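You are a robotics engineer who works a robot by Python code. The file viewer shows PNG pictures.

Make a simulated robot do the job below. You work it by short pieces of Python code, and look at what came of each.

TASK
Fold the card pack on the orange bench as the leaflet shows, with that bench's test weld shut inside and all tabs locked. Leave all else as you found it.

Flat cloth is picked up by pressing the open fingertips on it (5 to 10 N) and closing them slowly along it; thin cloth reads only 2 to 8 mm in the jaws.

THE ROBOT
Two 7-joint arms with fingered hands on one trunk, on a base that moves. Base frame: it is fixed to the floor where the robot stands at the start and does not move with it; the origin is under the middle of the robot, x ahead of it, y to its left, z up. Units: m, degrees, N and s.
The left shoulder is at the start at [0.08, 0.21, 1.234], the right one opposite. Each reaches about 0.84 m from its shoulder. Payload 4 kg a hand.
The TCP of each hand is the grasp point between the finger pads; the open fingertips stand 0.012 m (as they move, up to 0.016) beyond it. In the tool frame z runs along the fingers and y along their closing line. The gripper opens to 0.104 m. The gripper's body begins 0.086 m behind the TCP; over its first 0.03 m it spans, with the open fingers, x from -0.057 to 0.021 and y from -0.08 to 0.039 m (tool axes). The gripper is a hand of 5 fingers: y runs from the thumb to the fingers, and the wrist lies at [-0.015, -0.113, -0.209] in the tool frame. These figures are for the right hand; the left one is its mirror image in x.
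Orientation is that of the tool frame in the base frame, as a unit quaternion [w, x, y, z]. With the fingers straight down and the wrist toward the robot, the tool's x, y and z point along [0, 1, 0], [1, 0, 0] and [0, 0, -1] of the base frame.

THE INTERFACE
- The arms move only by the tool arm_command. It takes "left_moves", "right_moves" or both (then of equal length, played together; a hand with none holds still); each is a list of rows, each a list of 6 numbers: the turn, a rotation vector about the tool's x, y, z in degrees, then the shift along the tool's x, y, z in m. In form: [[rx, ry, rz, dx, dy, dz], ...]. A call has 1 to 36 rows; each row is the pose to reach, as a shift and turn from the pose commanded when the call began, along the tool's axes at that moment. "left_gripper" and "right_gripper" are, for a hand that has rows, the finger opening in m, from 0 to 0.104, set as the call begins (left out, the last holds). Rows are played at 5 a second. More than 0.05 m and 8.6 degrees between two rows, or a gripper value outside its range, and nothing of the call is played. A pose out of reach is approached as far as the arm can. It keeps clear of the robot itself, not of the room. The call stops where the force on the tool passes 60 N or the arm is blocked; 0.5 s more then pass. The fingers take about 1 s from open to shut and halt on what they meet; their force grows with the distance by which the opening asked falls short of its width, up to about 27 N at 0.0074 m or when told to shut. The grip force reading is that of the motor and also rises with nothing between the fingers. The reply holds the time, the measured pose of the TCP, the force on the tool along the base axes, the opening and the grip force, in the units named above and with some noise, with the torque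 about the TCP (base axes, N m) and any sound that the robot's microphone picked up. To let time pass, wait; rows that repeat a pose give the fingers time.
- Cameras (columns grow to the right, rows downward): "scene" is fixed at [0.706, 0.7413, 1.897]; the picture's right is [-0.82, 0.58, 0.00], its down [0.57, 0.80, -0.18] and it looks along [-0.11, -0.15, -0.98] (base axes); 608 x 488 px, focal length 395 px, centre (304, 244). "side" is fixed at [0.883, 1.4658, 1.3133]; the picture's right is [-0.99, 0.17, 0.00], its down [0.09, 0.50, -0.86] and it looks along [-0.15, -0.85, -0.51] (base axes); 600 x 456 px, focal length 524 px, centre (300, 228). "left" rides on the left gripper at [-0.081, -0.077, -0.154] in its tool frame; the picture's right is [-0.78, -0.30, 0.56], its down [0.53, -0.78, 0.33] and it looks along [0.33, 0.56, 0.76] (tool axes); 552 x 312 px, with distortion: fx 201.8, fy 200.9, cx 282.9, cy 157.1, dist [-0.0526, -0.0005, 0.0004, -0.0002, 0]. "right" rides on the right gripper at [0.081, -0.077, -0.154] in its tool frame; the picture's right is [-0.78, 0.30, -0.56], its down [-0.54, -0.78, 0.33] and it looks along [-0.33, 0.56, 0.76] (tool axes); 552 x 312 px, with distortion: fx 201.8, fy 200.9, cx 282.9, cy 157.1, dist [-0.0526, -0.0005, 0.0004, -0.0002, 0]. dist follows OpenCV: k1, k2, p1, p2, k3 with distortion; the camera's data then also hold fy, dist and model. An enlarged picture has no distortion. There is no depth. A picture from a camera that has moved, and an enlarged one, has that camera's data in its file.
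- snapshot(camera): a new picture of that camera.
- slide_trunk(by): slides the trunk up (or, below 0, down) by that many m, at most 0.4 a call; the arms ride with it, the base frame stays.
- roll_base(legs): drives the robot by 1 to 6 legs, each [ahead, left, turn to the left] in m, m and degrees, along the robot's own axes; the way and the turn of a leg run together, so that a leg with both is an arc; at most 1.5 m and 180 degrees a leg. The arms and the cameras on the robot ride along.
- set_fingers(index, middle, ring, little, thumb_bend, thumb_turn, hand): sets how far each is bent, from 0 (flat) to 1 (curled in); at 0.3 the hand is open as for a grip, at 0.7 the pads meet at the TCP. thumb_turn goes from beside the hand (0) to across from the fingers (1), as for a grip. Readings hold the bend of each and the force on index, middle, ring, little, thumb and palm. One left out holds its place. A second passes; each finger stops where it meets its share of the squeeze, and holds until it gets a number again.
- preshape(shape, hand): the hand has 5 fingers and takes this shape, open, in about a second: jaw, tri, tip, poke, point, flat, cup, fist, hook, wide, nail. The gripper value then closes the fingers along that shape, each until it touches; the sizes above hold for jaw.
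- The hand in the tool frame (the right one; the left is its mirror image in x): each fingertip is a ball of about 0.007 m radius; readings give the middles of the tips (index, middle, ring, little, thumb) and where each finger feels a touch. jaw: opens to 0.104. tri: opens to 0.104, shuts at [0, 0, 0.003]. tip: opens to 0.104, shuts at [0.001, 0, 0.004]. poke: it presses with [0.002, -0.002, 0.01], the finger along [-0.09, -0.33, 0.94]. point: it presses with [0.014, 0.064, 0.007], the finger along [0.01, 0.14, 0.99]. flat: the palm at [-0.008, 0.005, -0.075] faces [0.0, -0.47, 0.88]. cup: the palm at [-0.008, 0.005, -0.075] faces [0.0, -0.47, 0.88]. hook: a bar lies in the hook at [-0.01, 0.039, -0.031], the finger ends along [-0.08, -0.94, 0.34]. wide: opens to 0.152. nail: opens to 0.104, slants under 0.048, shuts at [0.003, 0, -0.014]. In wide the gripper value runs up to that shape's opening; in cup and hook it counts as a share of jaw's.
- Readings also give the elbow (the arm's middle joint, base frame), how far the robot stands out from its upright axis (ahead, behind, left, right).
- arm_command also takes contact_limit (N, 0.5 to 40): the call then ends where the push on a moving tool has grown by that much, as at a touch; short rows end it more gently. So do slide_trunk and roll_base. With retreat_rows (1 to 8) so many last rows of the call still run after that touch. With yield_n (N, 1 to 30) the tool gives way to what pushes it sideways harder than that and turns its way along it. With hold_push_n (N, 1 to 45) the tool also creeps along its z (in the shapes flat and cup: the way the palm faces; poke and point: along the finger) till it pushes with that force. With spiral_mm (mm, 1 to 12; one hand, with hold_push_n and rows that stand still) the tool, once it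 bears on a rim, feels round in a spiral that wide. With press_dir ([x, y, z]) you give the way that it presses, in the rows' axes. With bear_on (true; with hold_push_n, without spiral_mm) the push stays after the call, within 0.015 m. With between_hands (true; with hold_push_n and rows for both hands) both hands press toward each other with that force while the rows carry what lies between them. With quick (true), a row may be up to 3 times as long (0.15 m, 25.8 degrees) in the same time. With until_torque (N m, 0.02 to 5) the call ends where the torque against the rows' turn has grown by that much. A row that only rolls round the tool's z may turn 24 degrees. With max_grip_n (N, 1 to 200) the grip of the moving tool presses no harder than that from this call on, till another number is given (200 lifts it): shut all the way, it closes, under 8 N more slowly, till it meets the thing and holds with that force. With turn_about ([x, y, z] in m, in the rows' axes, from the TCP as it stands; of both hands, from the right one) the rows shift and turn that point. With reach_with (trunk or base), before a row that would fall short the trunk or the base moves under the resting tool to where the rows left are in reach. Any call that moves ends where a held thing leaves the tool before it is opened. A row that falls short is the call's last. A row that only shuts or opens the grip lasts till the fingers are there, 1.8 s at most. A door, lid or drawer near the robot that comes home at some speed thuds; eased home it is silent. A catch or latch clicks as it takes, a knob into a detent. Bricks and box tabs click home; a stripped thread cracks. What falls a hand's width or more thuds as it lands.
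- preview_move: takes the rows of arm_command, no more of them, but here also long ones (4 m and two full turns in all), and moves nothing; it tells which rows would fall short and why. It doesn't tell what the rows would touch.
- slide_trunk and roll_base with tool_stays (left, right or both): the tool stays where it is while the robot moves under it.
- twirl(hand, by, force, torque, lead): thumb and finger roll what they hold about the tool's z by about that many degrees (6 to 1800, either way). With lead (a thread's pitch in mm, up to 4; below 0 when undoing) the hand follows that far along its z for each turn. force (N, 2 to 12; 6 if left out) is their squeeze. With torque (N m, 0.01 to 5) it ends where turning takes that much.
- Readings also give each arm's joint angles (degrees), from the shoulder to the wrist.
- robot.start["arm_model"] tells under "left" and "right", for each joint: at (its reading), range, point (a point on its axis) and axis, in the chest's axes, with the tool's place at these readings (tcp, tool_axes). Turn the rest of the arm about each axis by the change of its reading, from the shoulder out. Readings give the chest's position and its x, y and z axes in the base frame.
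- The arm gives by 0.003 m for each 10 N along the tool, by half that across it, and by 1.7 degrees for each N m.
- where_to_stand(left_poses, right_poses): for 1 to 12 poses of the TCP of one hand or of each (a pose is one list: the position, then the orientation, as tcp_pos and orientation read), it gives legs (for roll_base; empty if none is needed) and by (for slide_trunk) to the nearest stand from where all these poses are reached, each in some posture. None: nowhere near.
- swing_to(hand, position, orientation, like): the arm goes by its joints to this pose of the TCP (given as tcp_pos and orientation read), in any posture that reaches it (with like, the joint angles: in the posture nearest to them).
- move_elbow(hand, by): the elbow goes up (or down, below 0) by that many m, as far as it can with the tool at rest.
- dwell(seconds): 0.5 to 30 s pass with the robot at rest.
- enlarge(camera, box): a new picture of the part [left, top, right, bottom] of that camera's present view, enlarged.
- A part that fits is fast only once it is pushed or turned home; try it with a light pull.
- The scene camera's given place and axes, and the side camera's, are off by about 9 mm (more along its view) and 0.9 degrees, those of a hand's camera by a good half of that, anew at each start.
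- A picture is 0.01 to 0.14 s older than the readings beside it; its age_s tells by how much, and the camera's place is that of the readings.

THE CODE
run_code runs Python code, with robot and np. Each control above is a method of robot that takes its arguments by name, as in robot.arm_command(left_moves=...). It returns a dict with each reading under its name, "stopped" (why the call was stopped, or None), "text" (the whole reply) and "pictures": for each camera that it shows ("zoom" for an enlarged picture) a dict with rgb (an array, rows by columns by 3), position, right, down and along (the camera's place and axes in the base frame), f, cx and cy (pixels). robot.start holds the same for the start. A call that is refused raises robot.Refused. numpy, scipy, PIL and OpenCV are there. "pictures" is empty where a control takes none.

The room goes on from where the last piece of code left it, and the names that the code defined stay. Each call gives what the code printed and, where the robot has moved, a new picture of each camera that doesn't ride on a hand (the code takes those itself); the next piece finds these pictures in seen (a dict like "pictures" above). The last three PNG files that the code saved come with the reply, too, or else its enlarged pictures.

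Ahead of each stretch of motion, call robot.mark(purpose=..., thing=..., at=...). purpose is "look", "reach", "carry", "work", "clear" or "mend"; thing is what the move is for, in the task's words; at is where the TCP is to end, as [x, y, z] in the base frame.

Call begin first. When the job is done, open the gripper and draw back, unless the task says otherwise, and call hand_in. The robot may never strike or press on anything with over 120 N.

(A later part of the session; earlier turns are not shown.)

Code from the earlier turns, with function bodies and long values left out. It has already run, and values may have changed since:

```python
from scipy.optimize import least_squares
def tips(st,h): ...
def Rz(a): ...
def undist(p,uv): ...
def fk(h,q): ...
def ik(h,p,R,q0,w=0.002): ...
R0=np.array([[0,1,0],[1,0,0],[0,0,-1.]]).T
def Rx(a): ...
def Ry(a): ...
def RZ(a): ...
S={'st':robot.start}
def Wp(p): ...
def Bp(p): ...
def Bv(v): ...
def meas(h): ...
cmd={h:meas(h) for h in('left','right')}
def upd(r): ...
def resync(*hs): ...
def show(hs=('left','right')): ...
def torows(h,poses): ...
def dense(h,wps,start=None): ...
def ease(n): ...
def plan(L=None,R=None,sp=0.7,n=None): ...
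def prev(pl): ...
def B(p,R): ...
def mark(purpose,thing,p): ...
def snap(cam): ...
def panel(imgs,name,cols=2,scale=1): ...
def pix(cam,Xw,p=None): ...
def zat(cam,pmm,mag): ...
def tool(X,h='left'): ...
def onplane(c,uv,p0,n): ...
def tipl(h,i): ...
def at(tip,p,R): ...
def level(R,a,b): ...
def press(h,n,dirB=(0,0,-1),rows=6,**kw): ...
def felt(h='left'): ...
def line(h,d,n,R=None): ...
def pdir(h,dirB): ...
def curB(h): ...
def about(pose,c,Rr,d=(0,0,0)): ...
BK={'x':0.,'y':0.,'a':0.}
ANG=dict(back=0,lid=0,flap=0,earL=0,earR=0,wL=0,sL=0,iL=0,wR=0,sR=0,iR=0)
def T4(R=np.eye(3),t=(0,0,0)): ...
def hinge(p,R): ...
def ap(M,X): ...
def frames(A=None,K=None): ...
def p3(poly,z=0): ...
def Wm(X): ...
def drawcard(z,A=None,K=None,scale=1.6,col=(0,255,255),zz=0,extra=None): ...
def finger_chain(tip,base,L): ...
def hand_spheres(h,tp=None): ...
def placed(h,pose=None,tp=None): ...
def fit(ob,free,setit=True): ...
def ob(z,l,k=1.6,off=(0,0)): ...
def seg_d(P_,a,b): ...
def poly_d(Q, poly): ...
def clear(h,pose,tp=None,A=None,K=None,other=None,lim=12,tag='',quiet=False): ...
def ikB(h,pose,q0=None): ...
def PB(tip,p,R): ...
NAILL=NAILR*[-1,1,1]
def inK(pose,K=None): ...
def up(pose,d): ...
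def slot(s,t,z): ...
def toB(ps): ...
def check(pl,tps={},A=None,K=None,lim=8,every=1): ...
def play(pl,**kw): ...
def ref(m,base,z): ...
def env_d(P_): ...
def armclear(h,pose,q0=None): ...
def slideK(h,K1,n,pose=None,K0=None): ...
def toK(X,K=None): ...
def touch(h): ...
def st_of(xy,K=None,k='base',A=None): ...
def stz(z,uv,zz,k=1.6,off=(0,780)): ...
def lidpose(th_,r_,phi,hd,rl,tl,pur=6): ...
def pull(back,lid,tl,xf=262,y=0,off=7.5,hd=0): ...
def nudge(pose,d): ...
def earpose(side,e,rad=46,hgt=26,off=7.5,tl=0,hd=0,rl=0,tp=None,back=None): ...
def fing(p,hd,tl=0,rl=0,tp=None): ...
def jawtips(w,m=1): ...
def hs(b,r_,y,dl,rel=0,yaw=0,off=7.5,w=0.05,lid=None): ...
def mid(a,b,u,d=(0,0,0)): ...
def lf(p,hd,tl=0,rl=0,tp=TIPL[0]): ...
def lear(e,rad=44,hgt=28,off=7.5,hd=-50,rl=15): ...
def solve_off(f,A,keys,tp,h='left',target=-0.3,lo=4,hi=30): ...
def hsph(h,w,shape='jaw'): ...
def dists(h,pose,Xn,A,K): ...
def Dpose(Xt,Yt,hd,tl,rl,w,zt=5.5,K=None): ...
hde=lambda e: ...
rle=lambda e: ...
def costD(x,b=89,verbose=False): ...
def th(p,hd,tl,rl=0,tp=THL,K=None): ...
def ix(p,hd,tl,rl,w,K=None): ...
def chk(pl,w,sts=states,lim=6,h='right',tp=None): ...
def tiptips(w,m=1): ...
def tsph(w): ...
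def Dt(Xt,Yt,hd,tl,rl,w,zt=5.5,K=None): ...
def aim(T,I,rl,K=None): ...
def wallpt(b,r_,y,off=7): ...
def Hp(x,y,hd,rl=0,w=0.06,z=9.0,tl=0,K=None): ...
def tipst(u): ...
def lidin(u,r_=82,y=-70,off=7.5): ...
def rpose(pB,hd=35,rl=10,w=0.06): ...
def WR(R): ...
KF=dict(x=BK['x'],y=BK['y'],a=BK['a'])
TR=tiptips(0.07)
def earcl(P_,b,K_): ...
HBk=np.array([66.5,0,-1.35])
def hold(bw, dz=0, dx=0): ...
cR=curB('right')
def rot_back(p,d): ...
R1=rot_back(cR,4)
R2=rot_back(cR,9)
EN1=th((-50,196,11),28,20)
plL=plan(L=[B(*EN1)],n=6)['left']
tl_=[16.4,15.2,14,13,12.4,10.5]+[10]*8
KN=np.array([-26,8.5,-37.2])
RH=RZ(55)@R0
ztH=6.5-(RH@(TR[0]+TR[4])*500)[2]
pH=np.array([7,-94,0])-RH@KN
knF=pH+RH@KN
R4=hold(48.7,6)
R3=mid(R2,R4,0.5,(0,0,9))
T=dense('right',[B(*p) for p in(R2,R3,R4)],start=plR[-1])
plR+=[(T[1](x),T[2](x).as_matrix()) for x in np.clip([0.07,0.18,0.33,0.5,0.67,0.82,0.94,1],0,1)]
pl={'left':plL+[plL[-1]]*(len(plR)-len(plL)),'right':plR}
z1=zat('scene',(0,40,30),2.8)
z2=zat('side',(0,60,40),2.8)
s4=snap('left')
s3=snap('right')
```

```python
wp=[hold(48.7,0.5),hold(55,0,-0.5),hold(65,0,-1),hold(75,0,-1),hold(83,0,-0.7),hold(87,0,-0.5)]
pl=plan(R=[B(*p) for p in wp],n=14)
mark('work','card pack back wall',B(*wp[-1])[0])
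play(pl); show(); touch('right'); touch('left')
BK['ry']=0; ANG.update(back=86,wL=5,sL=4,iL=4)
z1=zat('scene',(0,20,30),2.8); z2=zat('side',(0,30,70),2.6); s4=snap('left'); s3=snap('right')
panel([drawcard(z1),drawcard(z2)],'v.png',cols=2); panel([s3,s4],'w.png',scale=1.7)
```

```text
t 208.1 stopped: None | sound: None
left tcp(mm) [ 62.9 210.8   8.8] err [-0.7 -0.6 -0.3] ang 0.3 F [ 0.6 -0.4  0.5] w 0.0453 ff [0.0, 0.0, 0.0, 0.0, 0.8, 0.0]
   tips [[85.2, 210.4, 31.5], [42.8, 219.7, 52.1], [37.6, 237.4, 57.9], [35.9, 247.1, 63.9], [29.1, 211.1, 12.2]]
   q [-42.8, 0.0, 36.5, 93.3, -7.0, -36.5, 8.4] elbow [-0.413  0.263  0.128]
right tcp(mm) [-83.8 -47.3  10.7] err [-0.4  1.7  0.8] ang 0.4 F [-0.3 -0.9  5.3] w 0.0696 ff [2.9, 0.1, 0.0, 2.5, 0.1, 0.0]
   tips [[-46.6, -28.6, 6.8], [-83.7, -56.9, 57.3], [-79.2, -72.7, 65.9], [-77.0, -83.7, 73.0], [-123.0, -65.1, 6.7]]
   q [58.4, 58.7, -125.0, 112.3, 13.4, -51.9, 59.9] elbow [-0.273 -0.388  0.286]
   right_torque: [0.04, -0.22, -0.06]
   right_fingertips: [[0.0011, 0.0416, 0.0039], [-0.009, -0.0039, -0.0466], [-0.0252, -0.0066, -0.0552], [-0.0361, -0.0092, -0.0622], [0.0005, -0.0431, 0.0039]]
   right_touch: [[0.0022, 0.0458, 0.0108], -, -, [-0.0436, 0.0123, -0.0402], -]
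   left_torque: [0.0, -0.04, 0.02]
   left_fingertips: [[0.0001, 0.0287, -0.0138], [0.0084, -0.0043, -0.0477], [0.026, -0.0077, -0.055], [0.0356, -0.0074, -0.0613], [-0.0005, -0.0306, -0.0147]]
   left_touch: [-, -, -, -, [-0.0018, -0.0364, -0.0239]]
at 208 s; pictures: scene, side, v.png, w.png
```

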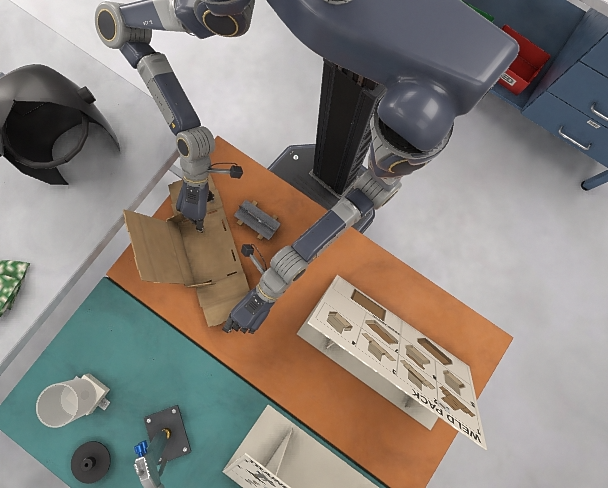

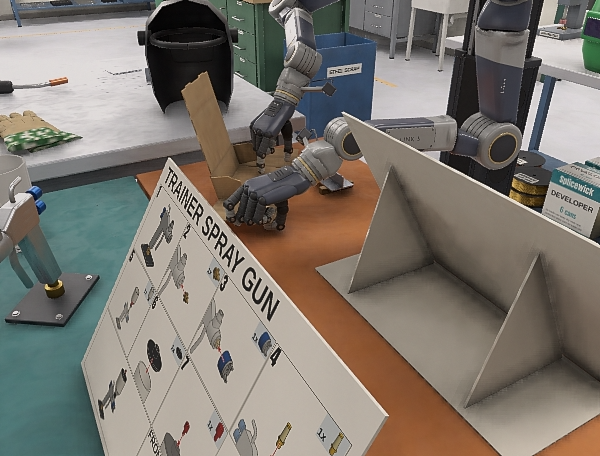

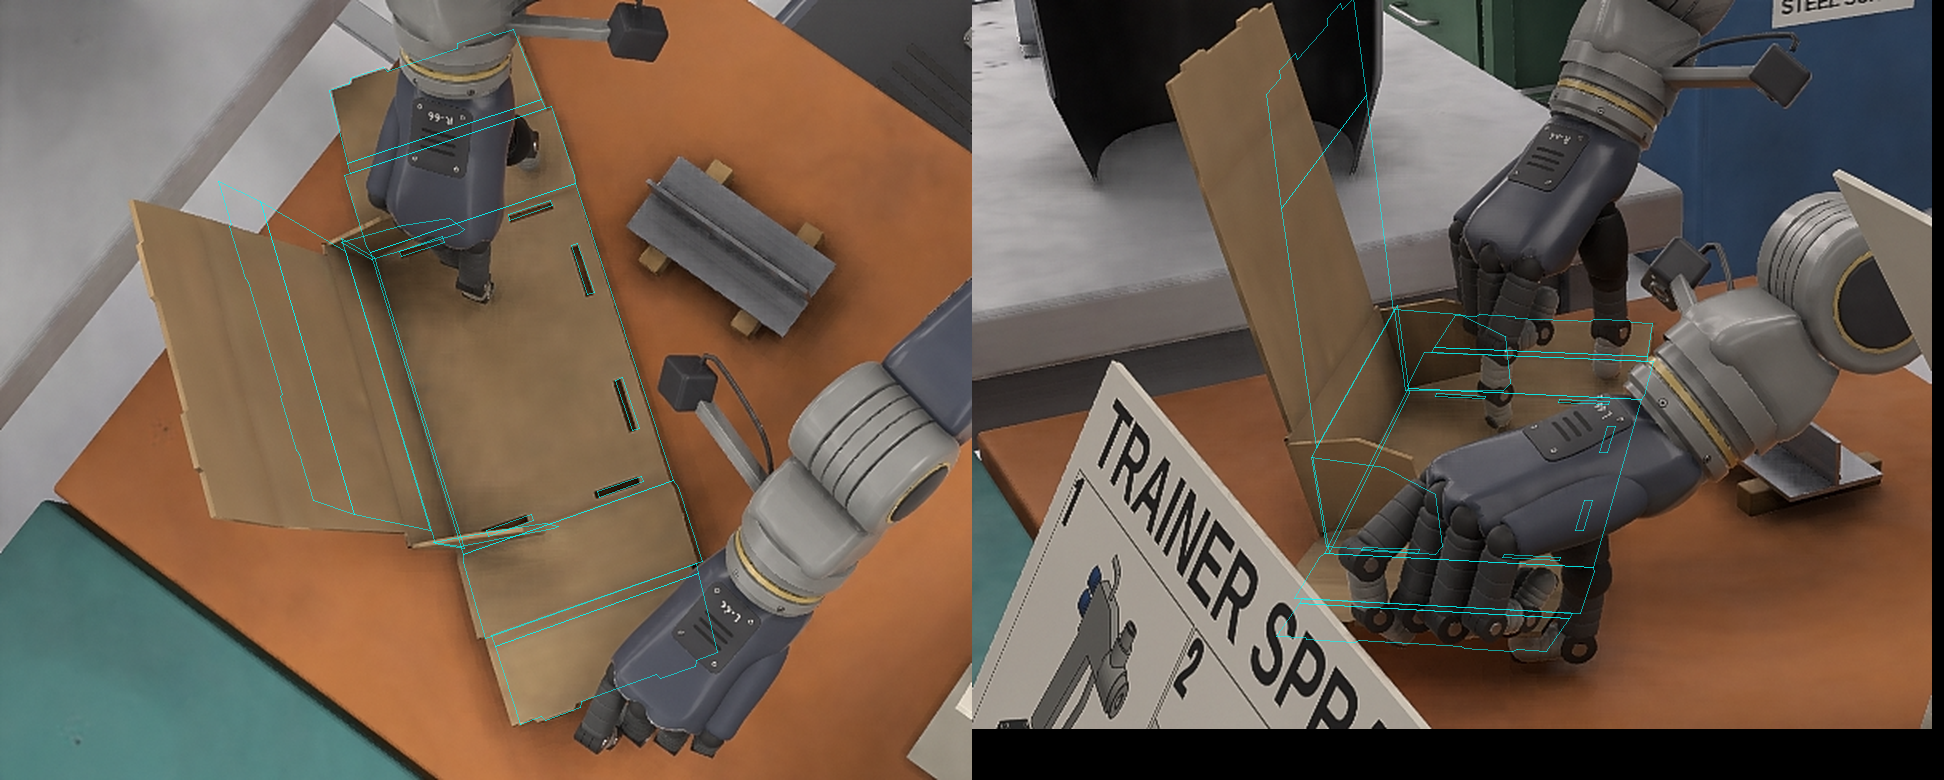

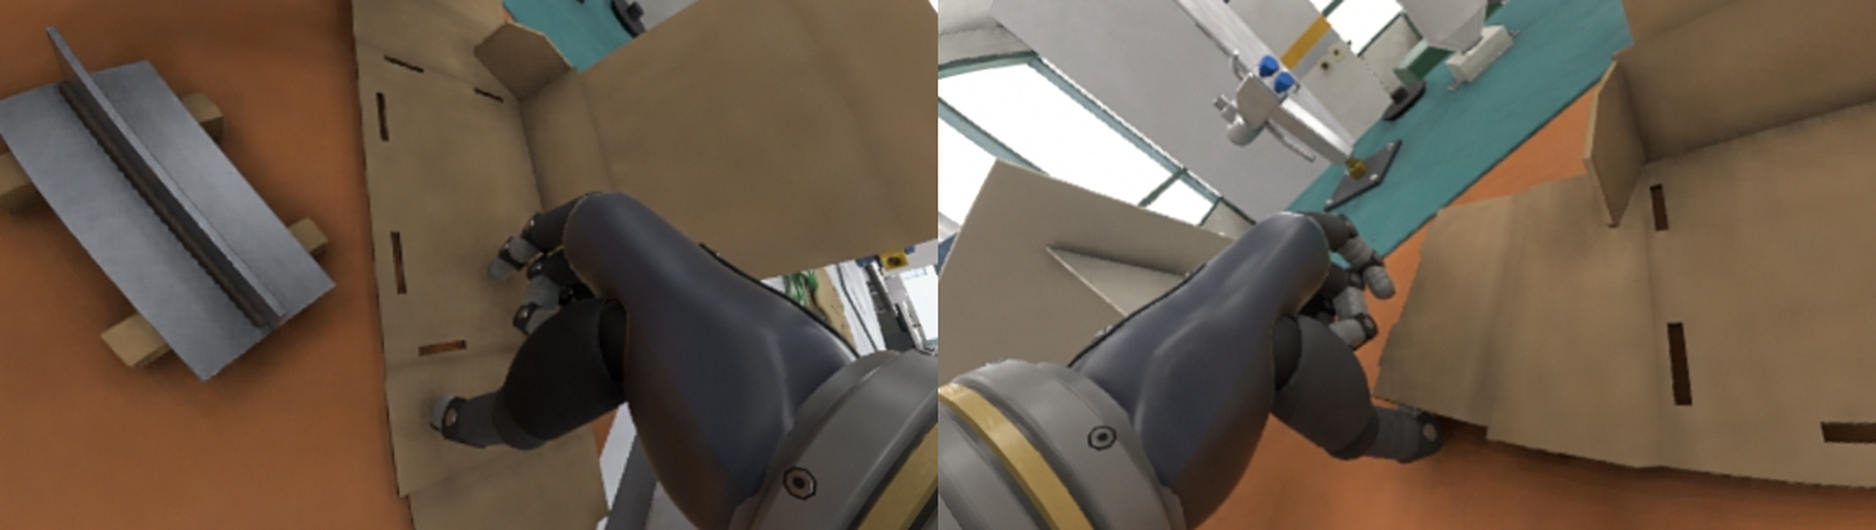

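```python
o=ob(z1,[((133,200),'flap',(291,-84.2,-1.3)),((213,517),'flap',(291,84.2,-1.3)),((408,541),'back',(119.5,95.5,-1.3)),((326,245),'back',(119.5,-95.5,-1.3)),((531,211),'base',(-35,-92)),((583,269),'base',(-54.4,-45)),((626,404),'base',(-54.4,45)),((618,486),'base',(-35,92))])
o+=ob(z2,[((1170,82),'flap',(291,84.2,-1.3)),((1272,5),'flap',(291,-84.2,-1.3)),((1364,440),'earL',(114.7,132.6,-1.3)),((1432,300),'earR',(114.7,-132.6,-1.3))],off=(972,0))
fit(o,['x','y','a','back','lid'])
KF=dict(x=BK['x'],y=BK['y'],a=BK['a'])
p_,R_=meas('right'); tp_=toK(Bp(p_+R_@np.array([-0.0436,0.0123,-0.0402]))*1000); print('touch',tp_)
for e in(93,88,84,80,76):
    print(e,np.round(ap(np.linalg.inv(frames(dict(earR=e))['earR']),ap(frames()['base'],tp_)),1),clear('right',None,A=dict(earR=e),lim=5,quiet=True))
z3=zat('scene',(-30,-80,40),6); z4=zat('side',(-40,-70,40),6)
panel([drawcard(z3,A=dict(earR=83)),drawcard(z4,A=dict(earR=83))],'v.png',cols=2)
```

```text
{'x': np.float64(-25.1), 'y': np.float64(12.2), 'a': np.float64(-30.8), 'back': np.float64(73.5), 'lid': np.float64(2.5)} res [ 1.3  0.6  3.7  3.1 -0.7  1.5 -3.  -5.  -0.4 -3.8 -0.9 -2.5 -1.9 -2.  -2.2 -1.7 -1.1 12.3  0.9  0.2 -6.2  6.8  6.7 -0.7]
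touch [ 22.9007 -95.2962  51.037 ]
93 [ 104.3 -152.1   -4.1] {'bench:thtip': 2.9, 'bench:f0tip': 3.3, 'base:f0tip': -0.2, 'earR:f2': 2.9, 'earR:f3': -2.3, 'wR:thtip': -0.6}
88 [ 104.3 -152.2    0.8] {'bench:thtip': 2.9, 'bench:f0tip': 3.3, 'base:f0tip': -0.2, 'earR:f3': -0.3, 'wR:thtip': -0.6}
84 [ 104.3 -151.9    4.8] {'bench:thtip': 2.9, 'bench:f0tip': 3.3, 'base:f0tip': -0.2, 'earR:f3': 1.0, 'wR:thtip': -0.6}
80 [ 104.3 -151.3    8.7] {'bench:thtip': 2.9, 'bench:f0tip': 3.3, 'base:f0tip': -0.2, 'earR:f3': 2.9, 'wR:thtip': -0.6}
76 [ 104.3 -150.5   12.6] {'bench:thtip': 2.9, 'bench:f0tip': 3.3, 'base:f0tip': -0.2, 'wR:thtip': -0.6}
at 208 s; pictures: v.png
```

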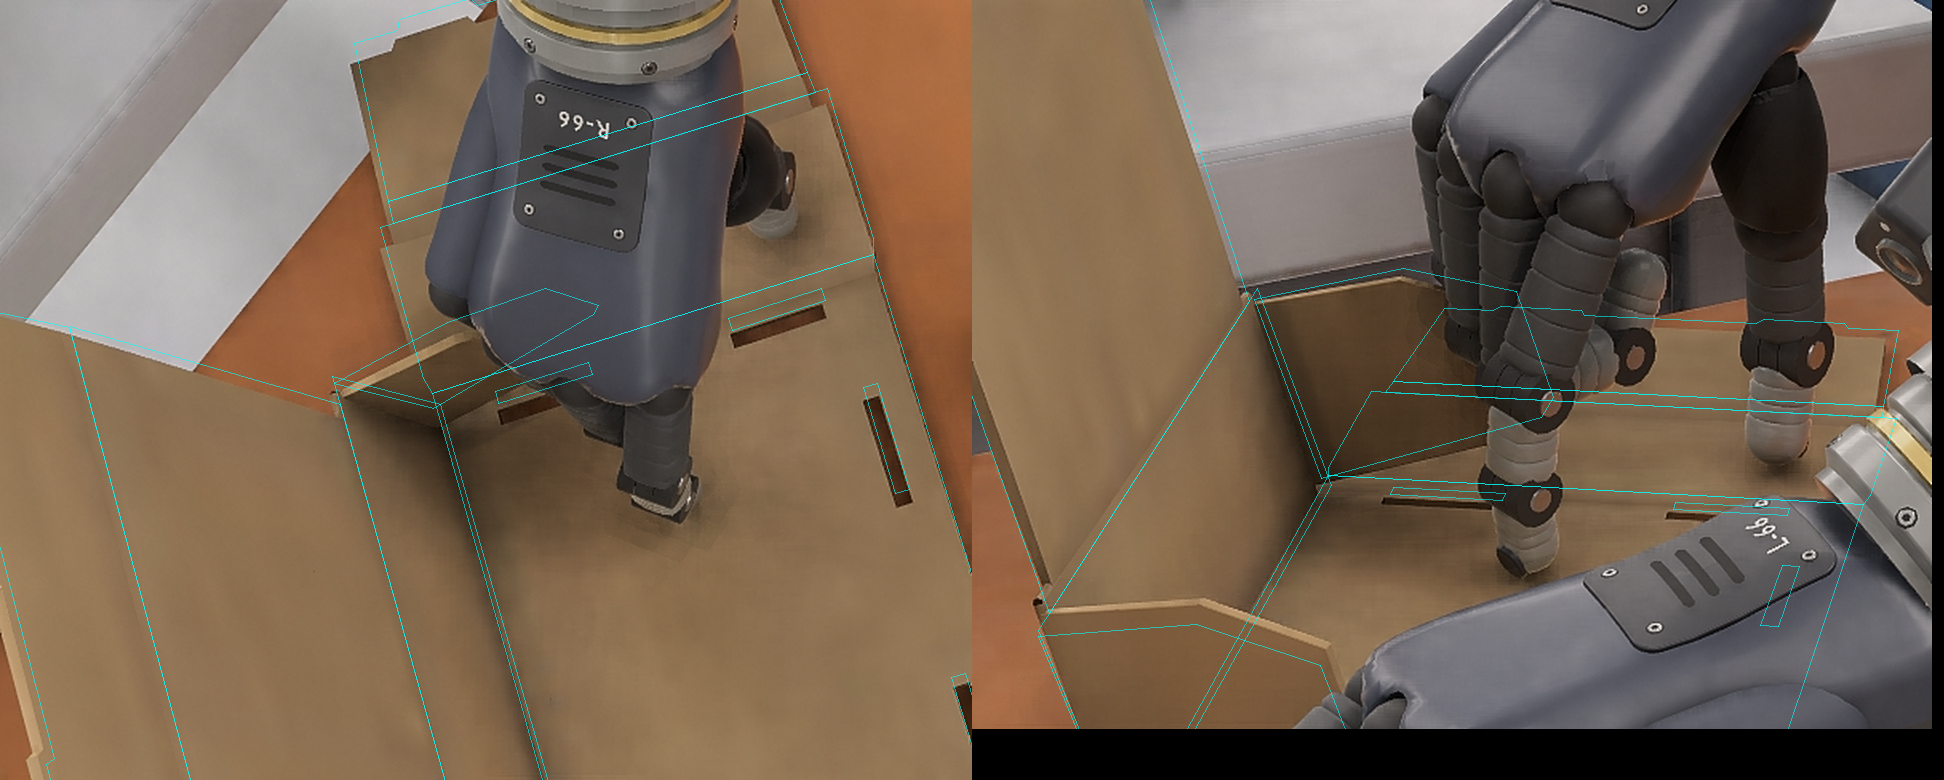

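```python
BK.update(px=66.5,py=-99,rx=2,ry=0)
o+=ob(z3,[((778,326),'base',(-35,-92)),((888,450),'base',(-54.4,-45)),((351,64),'iR',(60.6,-209)),((433,432),'base',(65,-95))][:3])+ob(z4,[((1204,601),'earL',(114.7,132.6,-1.3)),((1330,645),'earL',(101.6,157,-1.3)),((1400,279),'earR',(114.7,-132.6,-1.3))],off=(972,0))
o=[x for x in o if not(x[2]=='earR' and x[0] is z2['cam'])]
fit(o,['x','y','a','rx','ry','back','lid','earL','earR'])
KF=dict(x=BK['x'],y=BK['y'],a=BK['a'])
tp_=Bp(p_+R_@np.array([-0.0436,0.0123,-0.0402]))*1000; print(toK(tp_),np.round(ap(np.linalg.inv(frames()['earR']),tp_),1)); clear('right',None,lim=8)
panel([drawcard(z3),drawcard(z4)],'v.png',cols=2)
```

```text
{'x': np.float64(-23.3), 'y': np.float64(15.4), 'a': np.float64(-29.9), 'rx': np.float64(2.2), 'ry': np.float64(-2.2), 'back': np.float64(72.9), 'lid': np.float64(0.2), 'earL': np.float64(81.1), 'earR': np.float64(89.5)} res [-1.9 -1.8  0.6 -1.5  1.1  2.7 -2.3 -2.2 -0.1  0.4 -0.3  0.9 -0.4  0.3 -0.3  0.4  0.3  2.  -0.3 -1.1 -3.1 -0.1 -0.1 -1.1  0.4  0.1  1.   1.2  1.   0.7  0.5
 -0.1 -0.  -0. ]
[ 23.4436 -97.3296  52.6826] [ 105.5 -152.5   -2.7]
 {'earR:f3': -0.9, 'base:f0tip': 0.4, 'bench:thtip': 2.9, 'bench:f0tip': 3.3, 'earR:f2': 4.1, 'wR:thtip': 4.4}
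at 208 s; pictures: v.png
```

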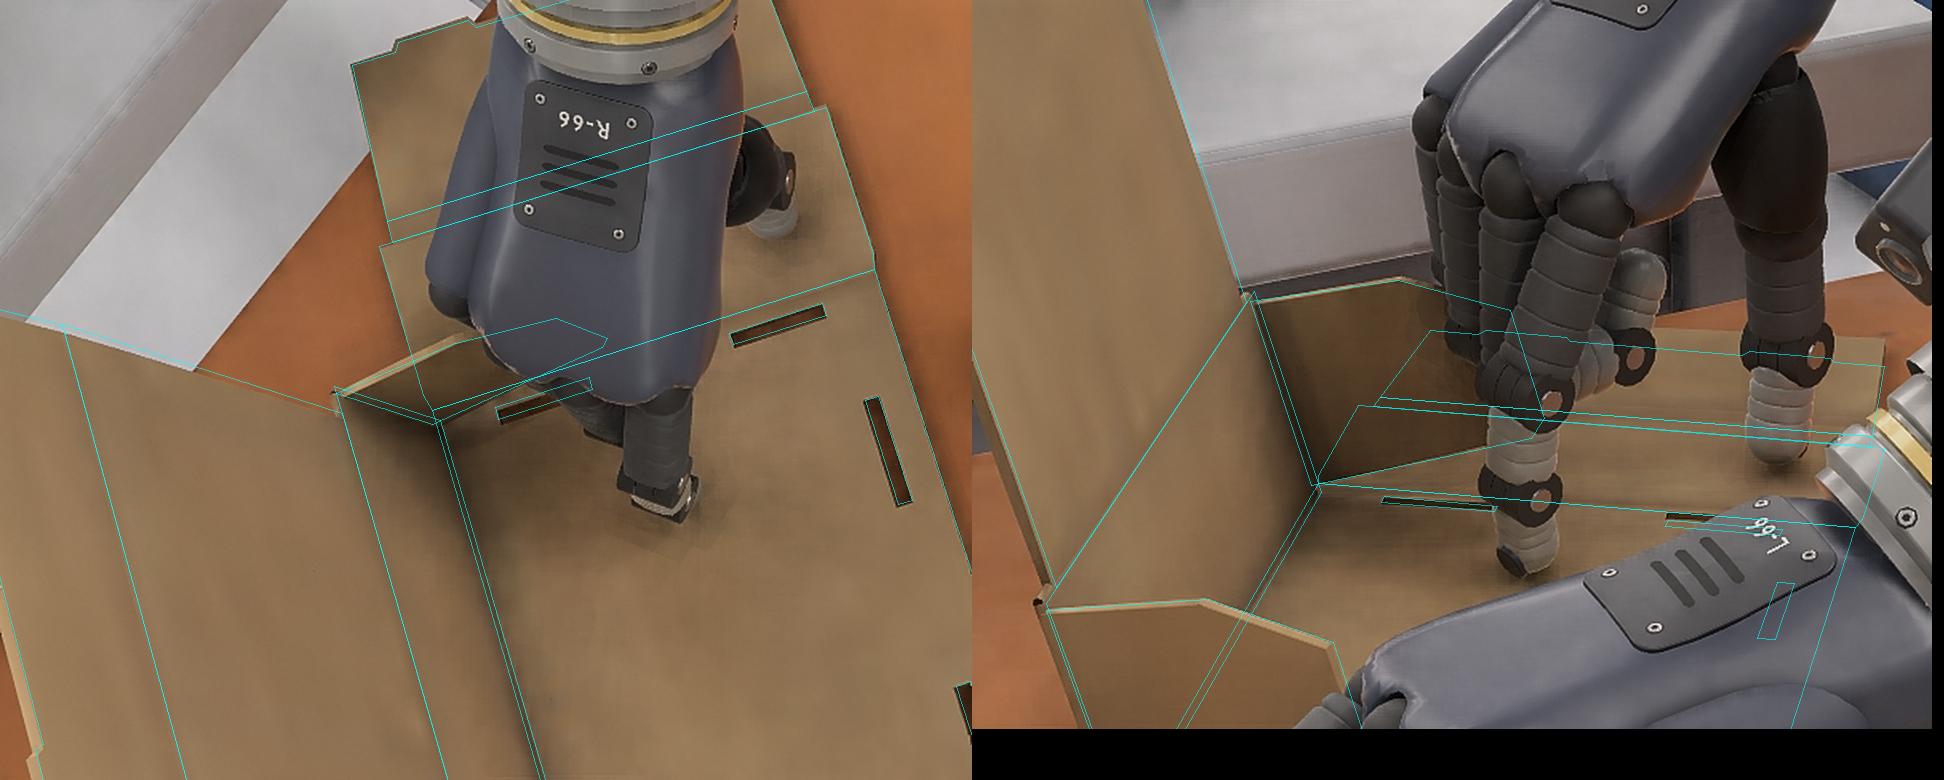

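```python
BK['ry']=0
fit(o,['x','y','a','rx','back','lid','earL','earR'])
KF=dict(x=BK['x'],y=BK['y'],a=BK['a'])
resync('right'); cR=curB('right')
TR=np.array(S['st']['right_fingertips']); CL=np.array([-39,12,-47.])
cE=ap(np.linalg.inv(frames()['earR']),cR[0]+cR[1]@CL); print(cE)
def hold2(b,hd,zt=6.6,K=None):
    c=ap(frames(dict(back=b),K or KF)['earR'],cE)
    def mk(x): 
        R_=RZ(KF['a']+hd)@Ry(-x[1])@Rx(x[0])@R0; return (c-R_@CL,R_)
    s=least_squares(lambda x:(mk(x)[0]+TR[[0,4]]*1000@mk(x)[1].T)[:,2]-zt,[5,0]); return mk(s.x),s.x
for b,hd,zt in((76,56,8),(80,58,8),(84,60,7.5),(87,61,6.6)):
    P_,x=hold2(b,hd,zt); print(b,np.round(x,1),{k:v for k,v in earcl(P_,b,KF).items() if v<9},np.round(toK(P_[0]+TR[[0,4]]*1000@P_[1].T,KF)).tolist())
print(armclear('right',P_))
```

```text
{'x': np.float64(-23.1), 'y': np.float64(16.3), 'a': np.float64(-30.0), 'rx': np.float64(2.2), 'back': np.float64(75.0), 'lid': np.float64(0.3), 'earL': np.float64(81.5), 'earR': np.float64(88.9)} res [-1.4 -1.3  0.7 -0.9  1.2  3.4 -1.8 -1.6 -0.3  0.  -0.6  0.4 -0.8  0.2 -0.7  0.6  0.1  1.9 -0.2 -0.9 -3.2 -0.1 -0.7 -2.  -0.4 -0.9  2.2  2.3  0.8  0.7  0.4
 -0.4  0.5  0.3]
[ 111.0139 -157.7757   -0.0752]
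76 [ 2.8 -0. ] {'base:f0tip': 1.0, 'earR:f2': 4.7, 'earR:f3': -0.9, 'wR:thtip': 0.7} [[-2.0, -47.0, 8.0], [-49.0, -118.0, 8.0]]
80 [ 7.4 -0.1] {'base:f0tip': 1.0, 'earR:f2': 6.3, 'earR:f3': -1.0, 'wR:thtip': 0.7} [[-11.0, -46.0, 8.0], [-55.0, -118.0, 8.0]]
84 [11.5 -0.1] {'base:f0tip': 0.5, 'earR:f2': 7.5, 'earR:f3': -1.1, 'wR:thtip': 0.2} [[-19.0, -45.0, 8.0], [-61.0, -119.0, 8.0]]
87 [14.  -0.1] {'base:f0tip': -0.4, 'earR:f2': 8.3, 'earR:f3': -1.1, 'wR:thtip': -0.7} [[-24.0, -45.0, 7.0], [-64.0, -119.0, 7.0]]
(array([  58.,   68., -129.,  108.,   30.,  -29.,   57.]), np.float64(0.0), array([-261., -408.,  326.]), array([-164., -148.,  210.]), {})
at 208 s; pictures: none, as the robot has not moved
```

```python
cK=(toK(cR[0],KF),RZ(-KF['a'])@cR[1]); tI=cK[0]+cK[1]@TR[0]*1000; print(tI)
def hold3(rl,dx,hd=55,dy=0):
    R_=RZ(hd)@Rx(rl)@R0; return inK(PB(TR[0]*1000,(tI[0]+dx,tI[1]+dy,6.6),R_),KF)
Kr={**KF,'px':66.5,'py':-99,'rx':0.7}
for hd,dx,dy in((55,0,0),(55,-3,0),(55,-6,1),(55,-9,2),(50,0,3),(47,0,5),(62,-10,0)):
    out=[]
    for b in(77,80,83,87):
        u=(b-75)/12
        lo,hi=-5,25
        for _ in range(9):
            m=(lo+hi)/2; P_=hold3(m,dx*min(1,1.5*u),55+(hd-55)*min(1,1.5*u),dy*u); c=earcl(P_,b,Kr)
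            if c.get('earR:f3',9)>-0.9: lo=m
            else: hi=m
        e_=ap(np.linalg.inv(frames(dict(back=b),Kr)['earR']),P_[0]+P_[1]@CL)-[66.5,-95.5,-1.35]
        out.append((b,round(m,1),c.get('earR:f2'),round(float(np.hypot(e_[0],e_[1])),1),round(float(e_[2]),1)))
    print(hd,dx,dy,out)
```

```text
[  2.033  -50.6351   6.8264]
55 0 0 [(77, -0.3, 2.4, 76.6, -0.3), (80, 1.0, 0.0, 75.3, -1.1), (83, 2.1, -0.5, 74.2, -1.7), (87, 3.3, 1.0, 73.1, -2.3)]
55 -3 0 [(77, -0.0, 2.8, 76.8, -0.4), (80, 1.6, 1.2, 75.9, -1.3), (83, 3.1, 0.6, 75.1, -2.1), (87, 4.4, 1.4, 73.8, -2.9)]
55 -6 1 [(77, 0.2, 3.1, 77.1, -0.4), (80, 2.3, 2.2, 76.4, -1.2), (83, 4.3, 1.7, 75.9, -2.0), (87, 5.7, 1.8, 74.5, -2.4)]
55 -9 2 [(77, 0.4, 3.5, 77.3, -0.3), (80, 2.9, 3.1, 77.1, -1.1), (83, 5.5, 2.8, 76.8, -1.9), (87, 7.1, 2.6, 75.1, -2.1)]
50 0 3 [(77, 0.1, 3.0, 76.9, -0.3), (80, 1.9, 1.7, 76.2, -1.0), (83, 3.5, 1.3, 75.6, -1.7), (87, 5.0, 1.8, 74.1, -1.6)]
47 0 5 [(77, 0.2, 3.4, 77.2, -0.2), (80, 2.3, 2.9, 76.8, -0.9), (83, 4.4, 2.8, 76.5, -1.5), (87, 6.1, 2.6, 74.9, -0.9)]
62 -10 0 [(77, 0.3, 3.1, 76.7, -0.1), (80, 2.4, 1.6, 75.5, -0.3), (83, 4.6, 0.7, 74.4, -0.1), (87, 5.7, 1.2, 73.1, -0.7)]
at 208 s; pictures: none, as the robot has not moved
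```

```python
mark('work','card pack back wall (hold the crease)',meas('right')[0])
for i in range(2):
    r=upd(robot.dwell(5)); print(r['time'],r['right_finger forces'],r['left_finger forces'],r.get('right_mean force'),r['right_torque'])
```

```text
Traceback (most recent call last):
  File "code114", line 3, in <module>
    r=upd(robot.dwell(5)); print(r['time'],r['right_finger forces'],r['left_finger forces'],r.get('right_mean force'),r['right_torque'])
          ~~~~~~~~~~~^^^
TypeError: Robot.__getattr__.<locals>.call() takes 0 positional arguments but 1 was given
at 208 s; pictures: none, as the robot has not moved
```

```python
for i in range(2):
    r=upd(robot.dwell(seconds=5)); print(r['time'],r['right_finger forces'],r['left_finger forces'],r.get('right_mean force'),r['right_ft_force'],r['right_torque']); touch('right')
```

```text
213.1 [3.7, 0.0, 0.0, 1.6, 0.0, 0.0] [0.0, 0.0, 0.0, 0.0, 0.9, 0.0] [-0.33, -0.1, 4.78] [-0.7, 0.5, 5.4] [0.09, -0.19, -0.04]
   right_mean force: [-0.33, -0.1, 4.78]
   right_torque: [0.09, -0.19, -0.04]
   right_fingertips: [[0.0003, 0.0408, 0.0046], [-0.009, -0.0039, -0.0466], [-0.0252, -0.0066, -0.0552], [-0.0358, -0.0078, -0.0622], [0.0005, -0.0431, 0.0039]]
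   right_touch: [[0.0029, 0.0461, 0.0118], -, -, [-0.0393, 0.0076, -0.0422], -]
218.1 [3.5, 0.0, 0.1, 1.7, 0.1, 0.0] [0.0, 0.0, 0.0, 0.0, 0.8, 0.0] [-0.86, -0.2, 4.41] [-1.2, -0.9, 3.5] [0.06, -0.19, -0.03]
   right_mean force: [-0.86, -0.2, 4.41]
   right_torque: [0.06, -0.19, -0.03]
   right_fingertips: [[0.0002, 0.0429, 0.0036], [-0.009, -0.0039, -0.0466], [-0.0252, -0.0066, -0.0552], [-0.0351, -0.0083, -0.063], [0.0005, -0.0431, 0.0039]]
   right_touch: [[0.0028, 0.046, 0.0117], -, -, [-0.0402, 0.0069, -0.0421], -]
at 218 s; pictures: scene, side
```

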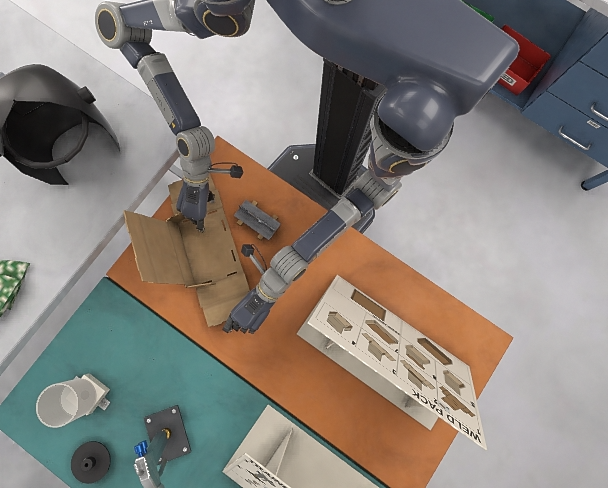

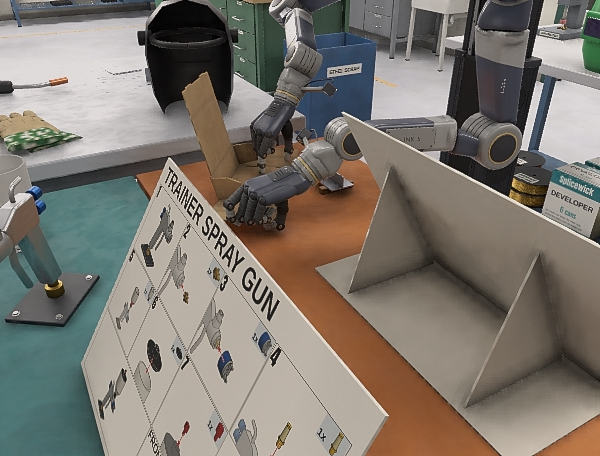

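```python
resync('right'); cR=curB('right')
KT={**KF,'px':66.5,'ry':10}
def epinch(b,e,K_,hd,rl,h_=24,rho=46,dz=0):
    c=ap(frames(dict(back=b,earR=e),K_)['earR'],(66.5+h_,-95.5-rho,-1.35)); R_=RZ(KF['a']+hd)@Rx(rl)@R0
    return PB((0,-0.4,3.5),c+[0,0,dz],R_)
for rl in(-20,-30,-40):
    Pa=epinch(62,89,KT,88,rl); Pb=epinch(91.5,100,KF,97,rl)
    print(rl,clear('right',Pa,tiptips(0.04),A=dict(back=62,earR=89),K=KT,lim=14,quiet=True),clear('right',Pb,tiptips(0.002),A=dict(back=91.5,earR=100),K=KF,lim=14,quiet=True))
    print('   ',armclear('right',Pa),armclear('right',Pb))
    r=robot.preview_move(right_moves=torows('right',[B(*Pa),B(*Pb)])); print(r['text'].split('\n')[0])
```

```text
-20 {'earR:f1': 10.6} {'earR:thtip': -0.4, 'earR:thumb': 10.6, 'earR:f1': 9.4, 'earR:f0tip': -0.3, 'earR:f0': 6.3}
    (array([  50.,   84., -130.,  110.,   17.,  -30.,   44.]), np.float64(0.0), array([-212., -398.,  412.]), array([-142., -155.,  251.]), {'helmet': 28}) (array([  47.,   82., -134.,  108.,   11.,  -24.,   43.]), np.float64(0.0), array([-201., -389.,  403.]), array([-147., -151.,  226.]), {'helmet': 23})
every row is in reach
-30 {'earR:f1': 10.1} {'earR:thtip': -0.4, 'earR:thumb': 11.6, 'earR:f1': 11.2, 'earR:f0tip': -0.3, 'earR:f0': 5.7}
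    (array([  52.,   76., -130.,  114.,    3.,  -43.,   43.]), np.float64(0.0), array([-224., -400.,  371.]), array([-171., -136.,  238.]), {}) (array([  51.,   74., -134.,  111.,   -4.,  -36.,   41.]), np.float64(0.0), array([-222., -396.,  360.]), array([-179., -137.,  213.]), {})
every row is in reach
-40 {'earR:f1': 10.7} {'earR:thtip': -0.3, 'earR:thumb': 12.4, 'earR:f1': 12.0, 'earR:f0tip': -0.3, 'earR:f0': 5.2}
    (array([  51.,   70., -134.,  114.,  -12.,  -54.,   44.]), np.float64(0.0), array([-225., -392.,  343.]), array([-198., -119.,  218.]), {}) (array([  52.,   68., -138.,  112.,  -19.,  -46.,   43.]), np.float64(0.0), array([-231., -392.,  332.]), array([-208., -125.,  194.]), {})
every row is in reach
at 218 s; pictures: scene, side
```

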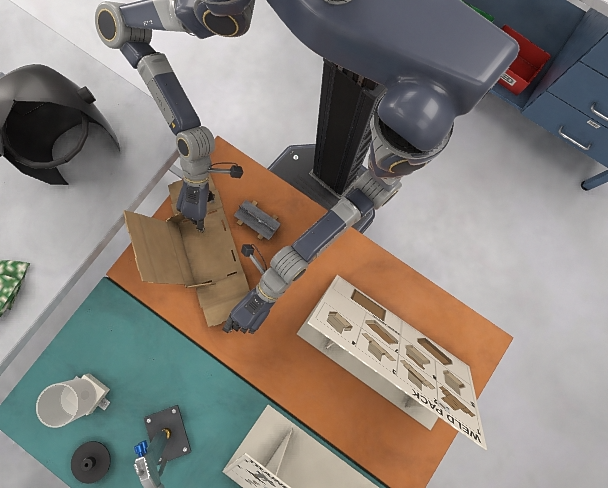

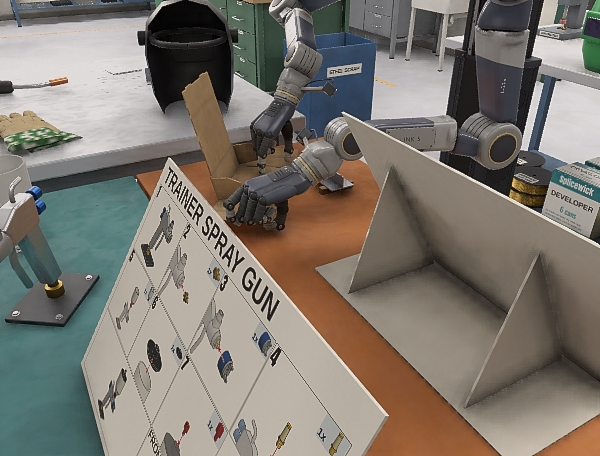

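```python
Pa=epinch(62,89,KT,88,-28)
W_a=(cR[0]+RZ(KF['a'])@np.array([14,-1,17.]),cR[1]); W_b=mid(W_a,Pa,0.5,(0,0,7))
pl=plan(R=[B(*p) for p in(W_a,W_b,Pa)],sp=0.62)
check({'right':pl['right'][2:]},{'right':tiptips(0.04)},A=dict(back=62,earR=89),K=KT,lim=8)
mark('mend','card pack right ear (pinch it)',B(*Pa)[0])
play(pl,right_gripper=0.04); show(); touch('left')
BK.clear(); BK.update(KT); ANG.update(back=62,earR=89,wL=0,sL=0,iL=0)
z1=zat('scene',(0,20,30),2.8); z2=zat('side',(0,30,70),2.6); s4=snap('left'); s3=snap('right')
panel([drawcard(z1),drawcard(z2)],'v.png',cols=2); panel([s3,s4],'w.png',scale=1.7)
```

```text
rows 9 []
t 220.8 stopped: None | sound: None
left tcp(mm) [ 63.  210.9   9.1] err [-0.6 -0.5  0. ] ang 0.1 F [ 0.9 -0.6  0. ] w 0.0446 ff [0.0, 0.1, 0.0, 0.1, 0.1, 0.1]
   tips [[85.3, 210.4, 31.8], [43.0, 219.8, 52.5], [37.7, 237.5, 58.2], [36.1, 247.2, 64.2], [29.7, 210.4, 12.9]]
   q [-42.8, 0.0, 36.5, 93.8, -6.9, -37.0, 8.2] elbow [-0.409  0.263  0.127]
right tcp(mm) [-31.5 -89.9  46.8] err [ 1.6 -1.3 -2.2] ang 0.3 F [-0.2 -0.7 -0.5] w 0.0404 ff [0.0, 0.0, 0.0, 0.0, 0.0, 0.1]
   tips [[-15.6, -67.7, 42.9], [-45.2, -85.8, 92.2], [-37.8, -93.5, 107.4], [-33.1, -98.3, 117.8], [-44.7, -114.4, 44.1]]
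   q [53.4, 76.6, -128.9, 113.4, 6.7, -40.3, 39.8] elbow [-0.23  -0.405  0.373]
   left_torque: [-0.02, -0.01, -0.01]
   left_fingertips: [[0.0001, 0.0287, -0.0138], [0.0084, -0.0043, -0.0477], [0.026, -0.0077, -0.055], [0.0356, -0.0074, -0.0613], [-0.0014, -0.03, -0.015]]
at 221 s; pictures: scene, side, v.png, w.png
```

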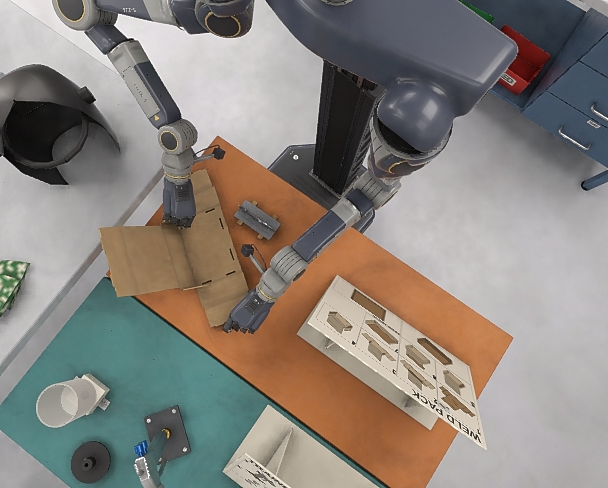

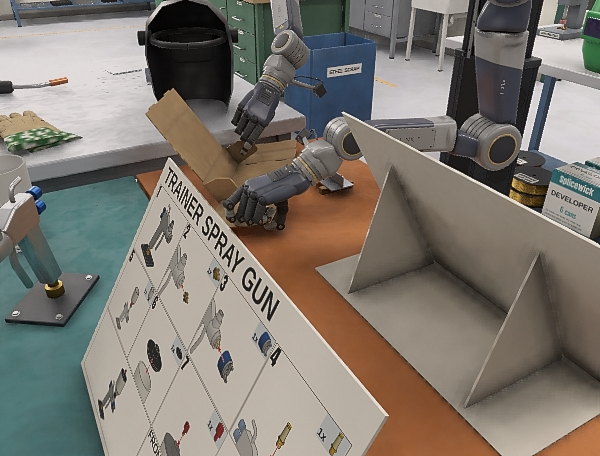

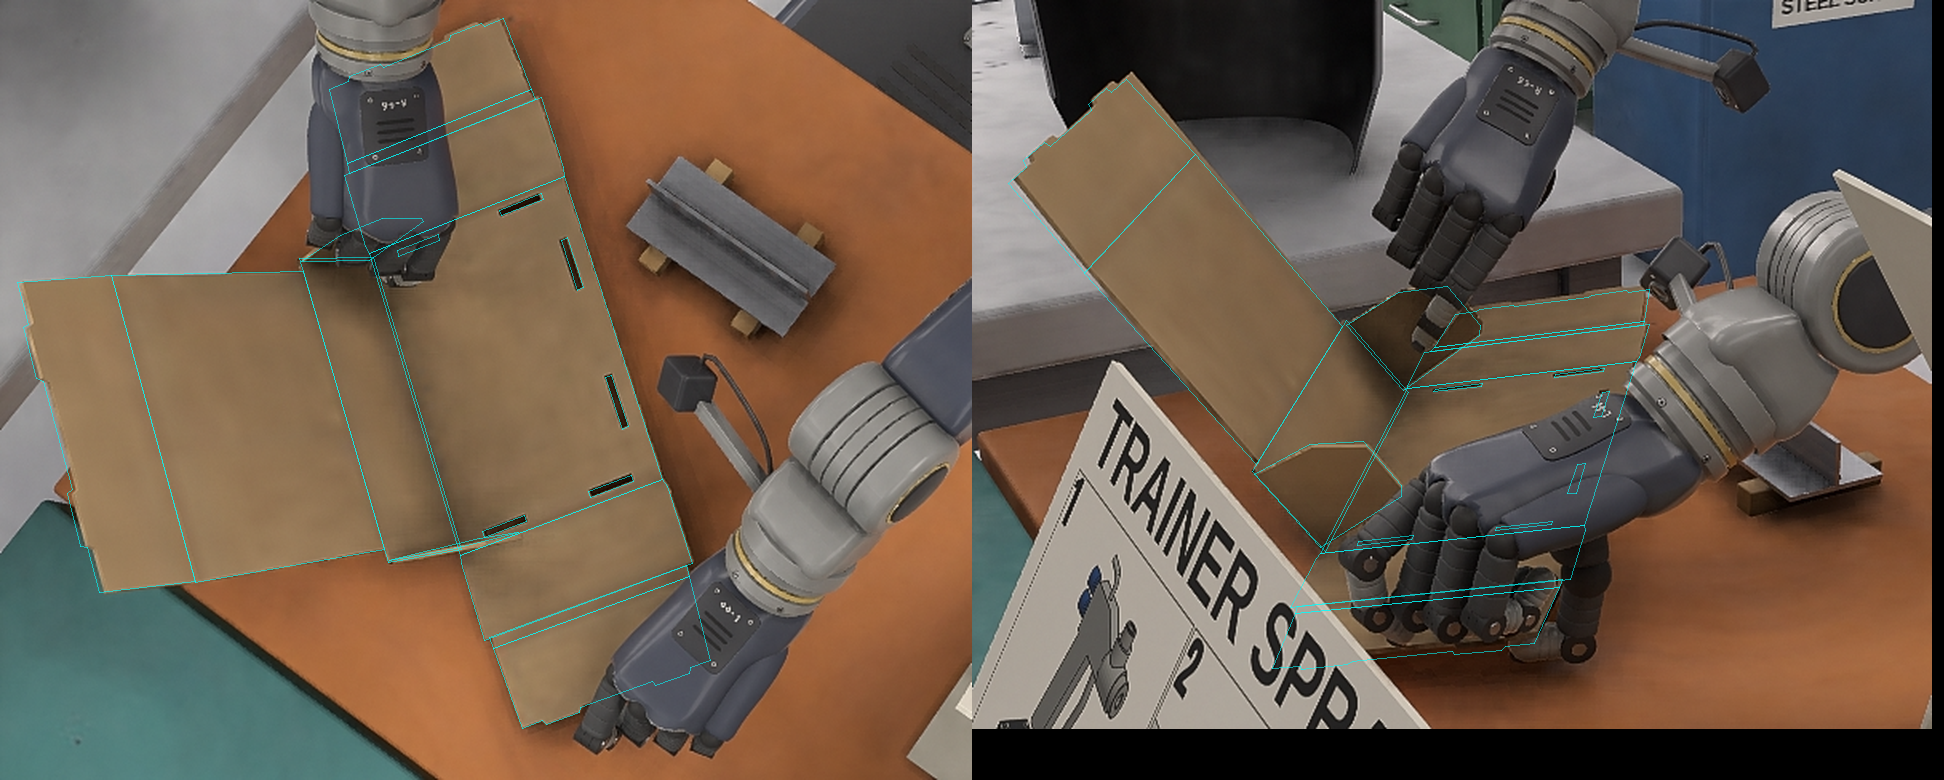

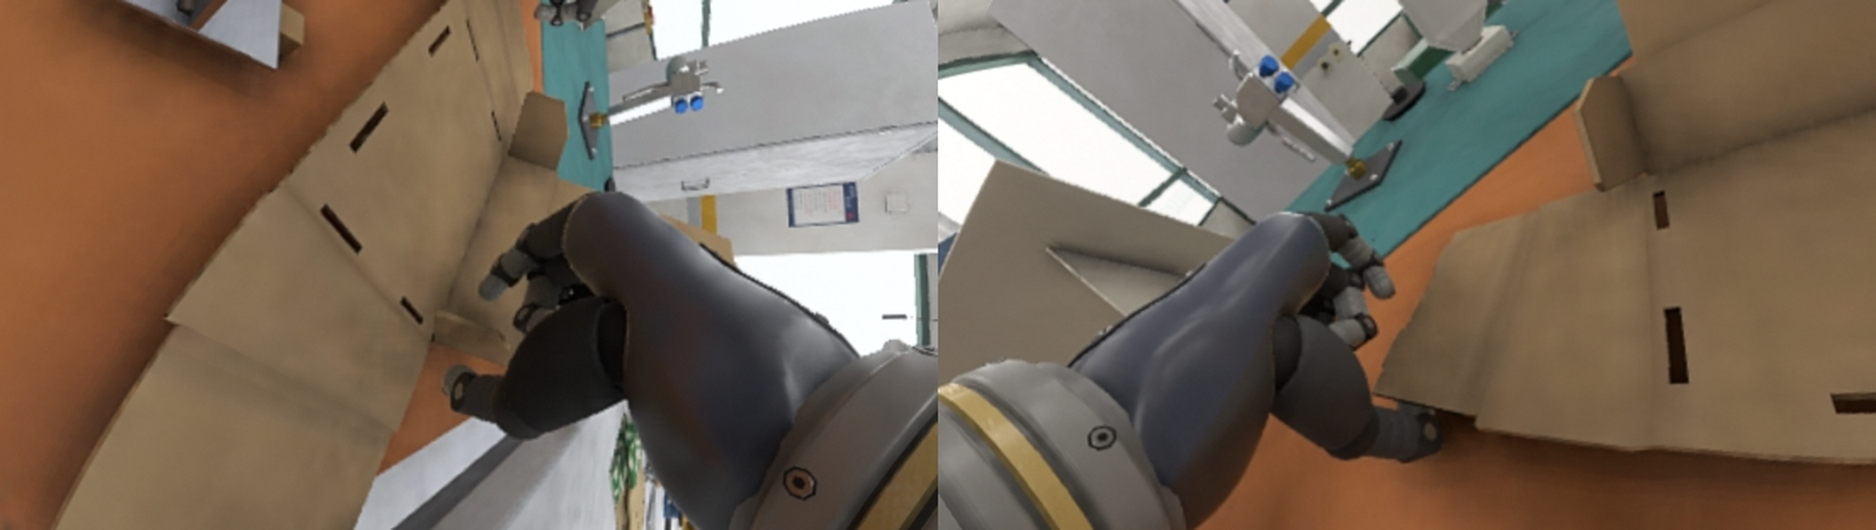

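```python
ANG.update(back=63,lid=0.3)
mark('mend','card pack right ear (pinch it)',cmd['right'][0])
play({'right':[cmd['right']]*3},right_gripper=0.0); show(('right',)); touch('right')
tp_=Bp(tips(S['st'],'right'))[[0,4]]*1000; print(np.round(ap(np.linalg.inv(frames()['earR']),tp_)-[66.5,-95.5,-1.35],1))
s3=snap('right'); z2=zat('side',(-20,-80,40),6); panel([s3,drawcard(z2,scale=1)],'w.png',scale=1.5)
```

```text
t 223.3 stopped: None | sound: None
right tcp(mm) [-32.  -90.1  47.1] err [ 1.2 -1.5 -1.9] ang 0.4 F [-0.5  0.   0. ] w 0.0001 ff [24.9, 0.1, 0.0, 0.0, 24.8, 0.0]
   tips [[-30.4, -87.5, 42.7], [-47.8, -84.0, 98.0], [-41.4, -93.1, 112.0], [-35.3, -96.8, 122.9], [-35.8, -98.0, 45.2]]
   q [53.5, 76.6, -128.9, 113.5, 6.6, -40.4, 39.9] elbow [-0.231 -0.404  0.373]
   right_mean force: [0.14, -0.09, 0.12]
   right_torque: [0.09, 0.03, -0.03]
   right_fingertips: [[0.002, 0.003, 0.0039], [-0.0089, -0.0033, -0.0528], [-0.0245, -0.0076, -0.0605], [-0.0359, -0.0075, -0.0668], [0.0, -0.0087, 0.0021]]
   right_touch: [[0.0023, -0.0007, 0.004], -, -, -, [0.0003, -0.0048, 0.0023]]
[[ 22.4 -43.4   2.7]
 [ 24.8 -44.7  -9.1]]
at 223 s; pictures: scene, side, w.png
```

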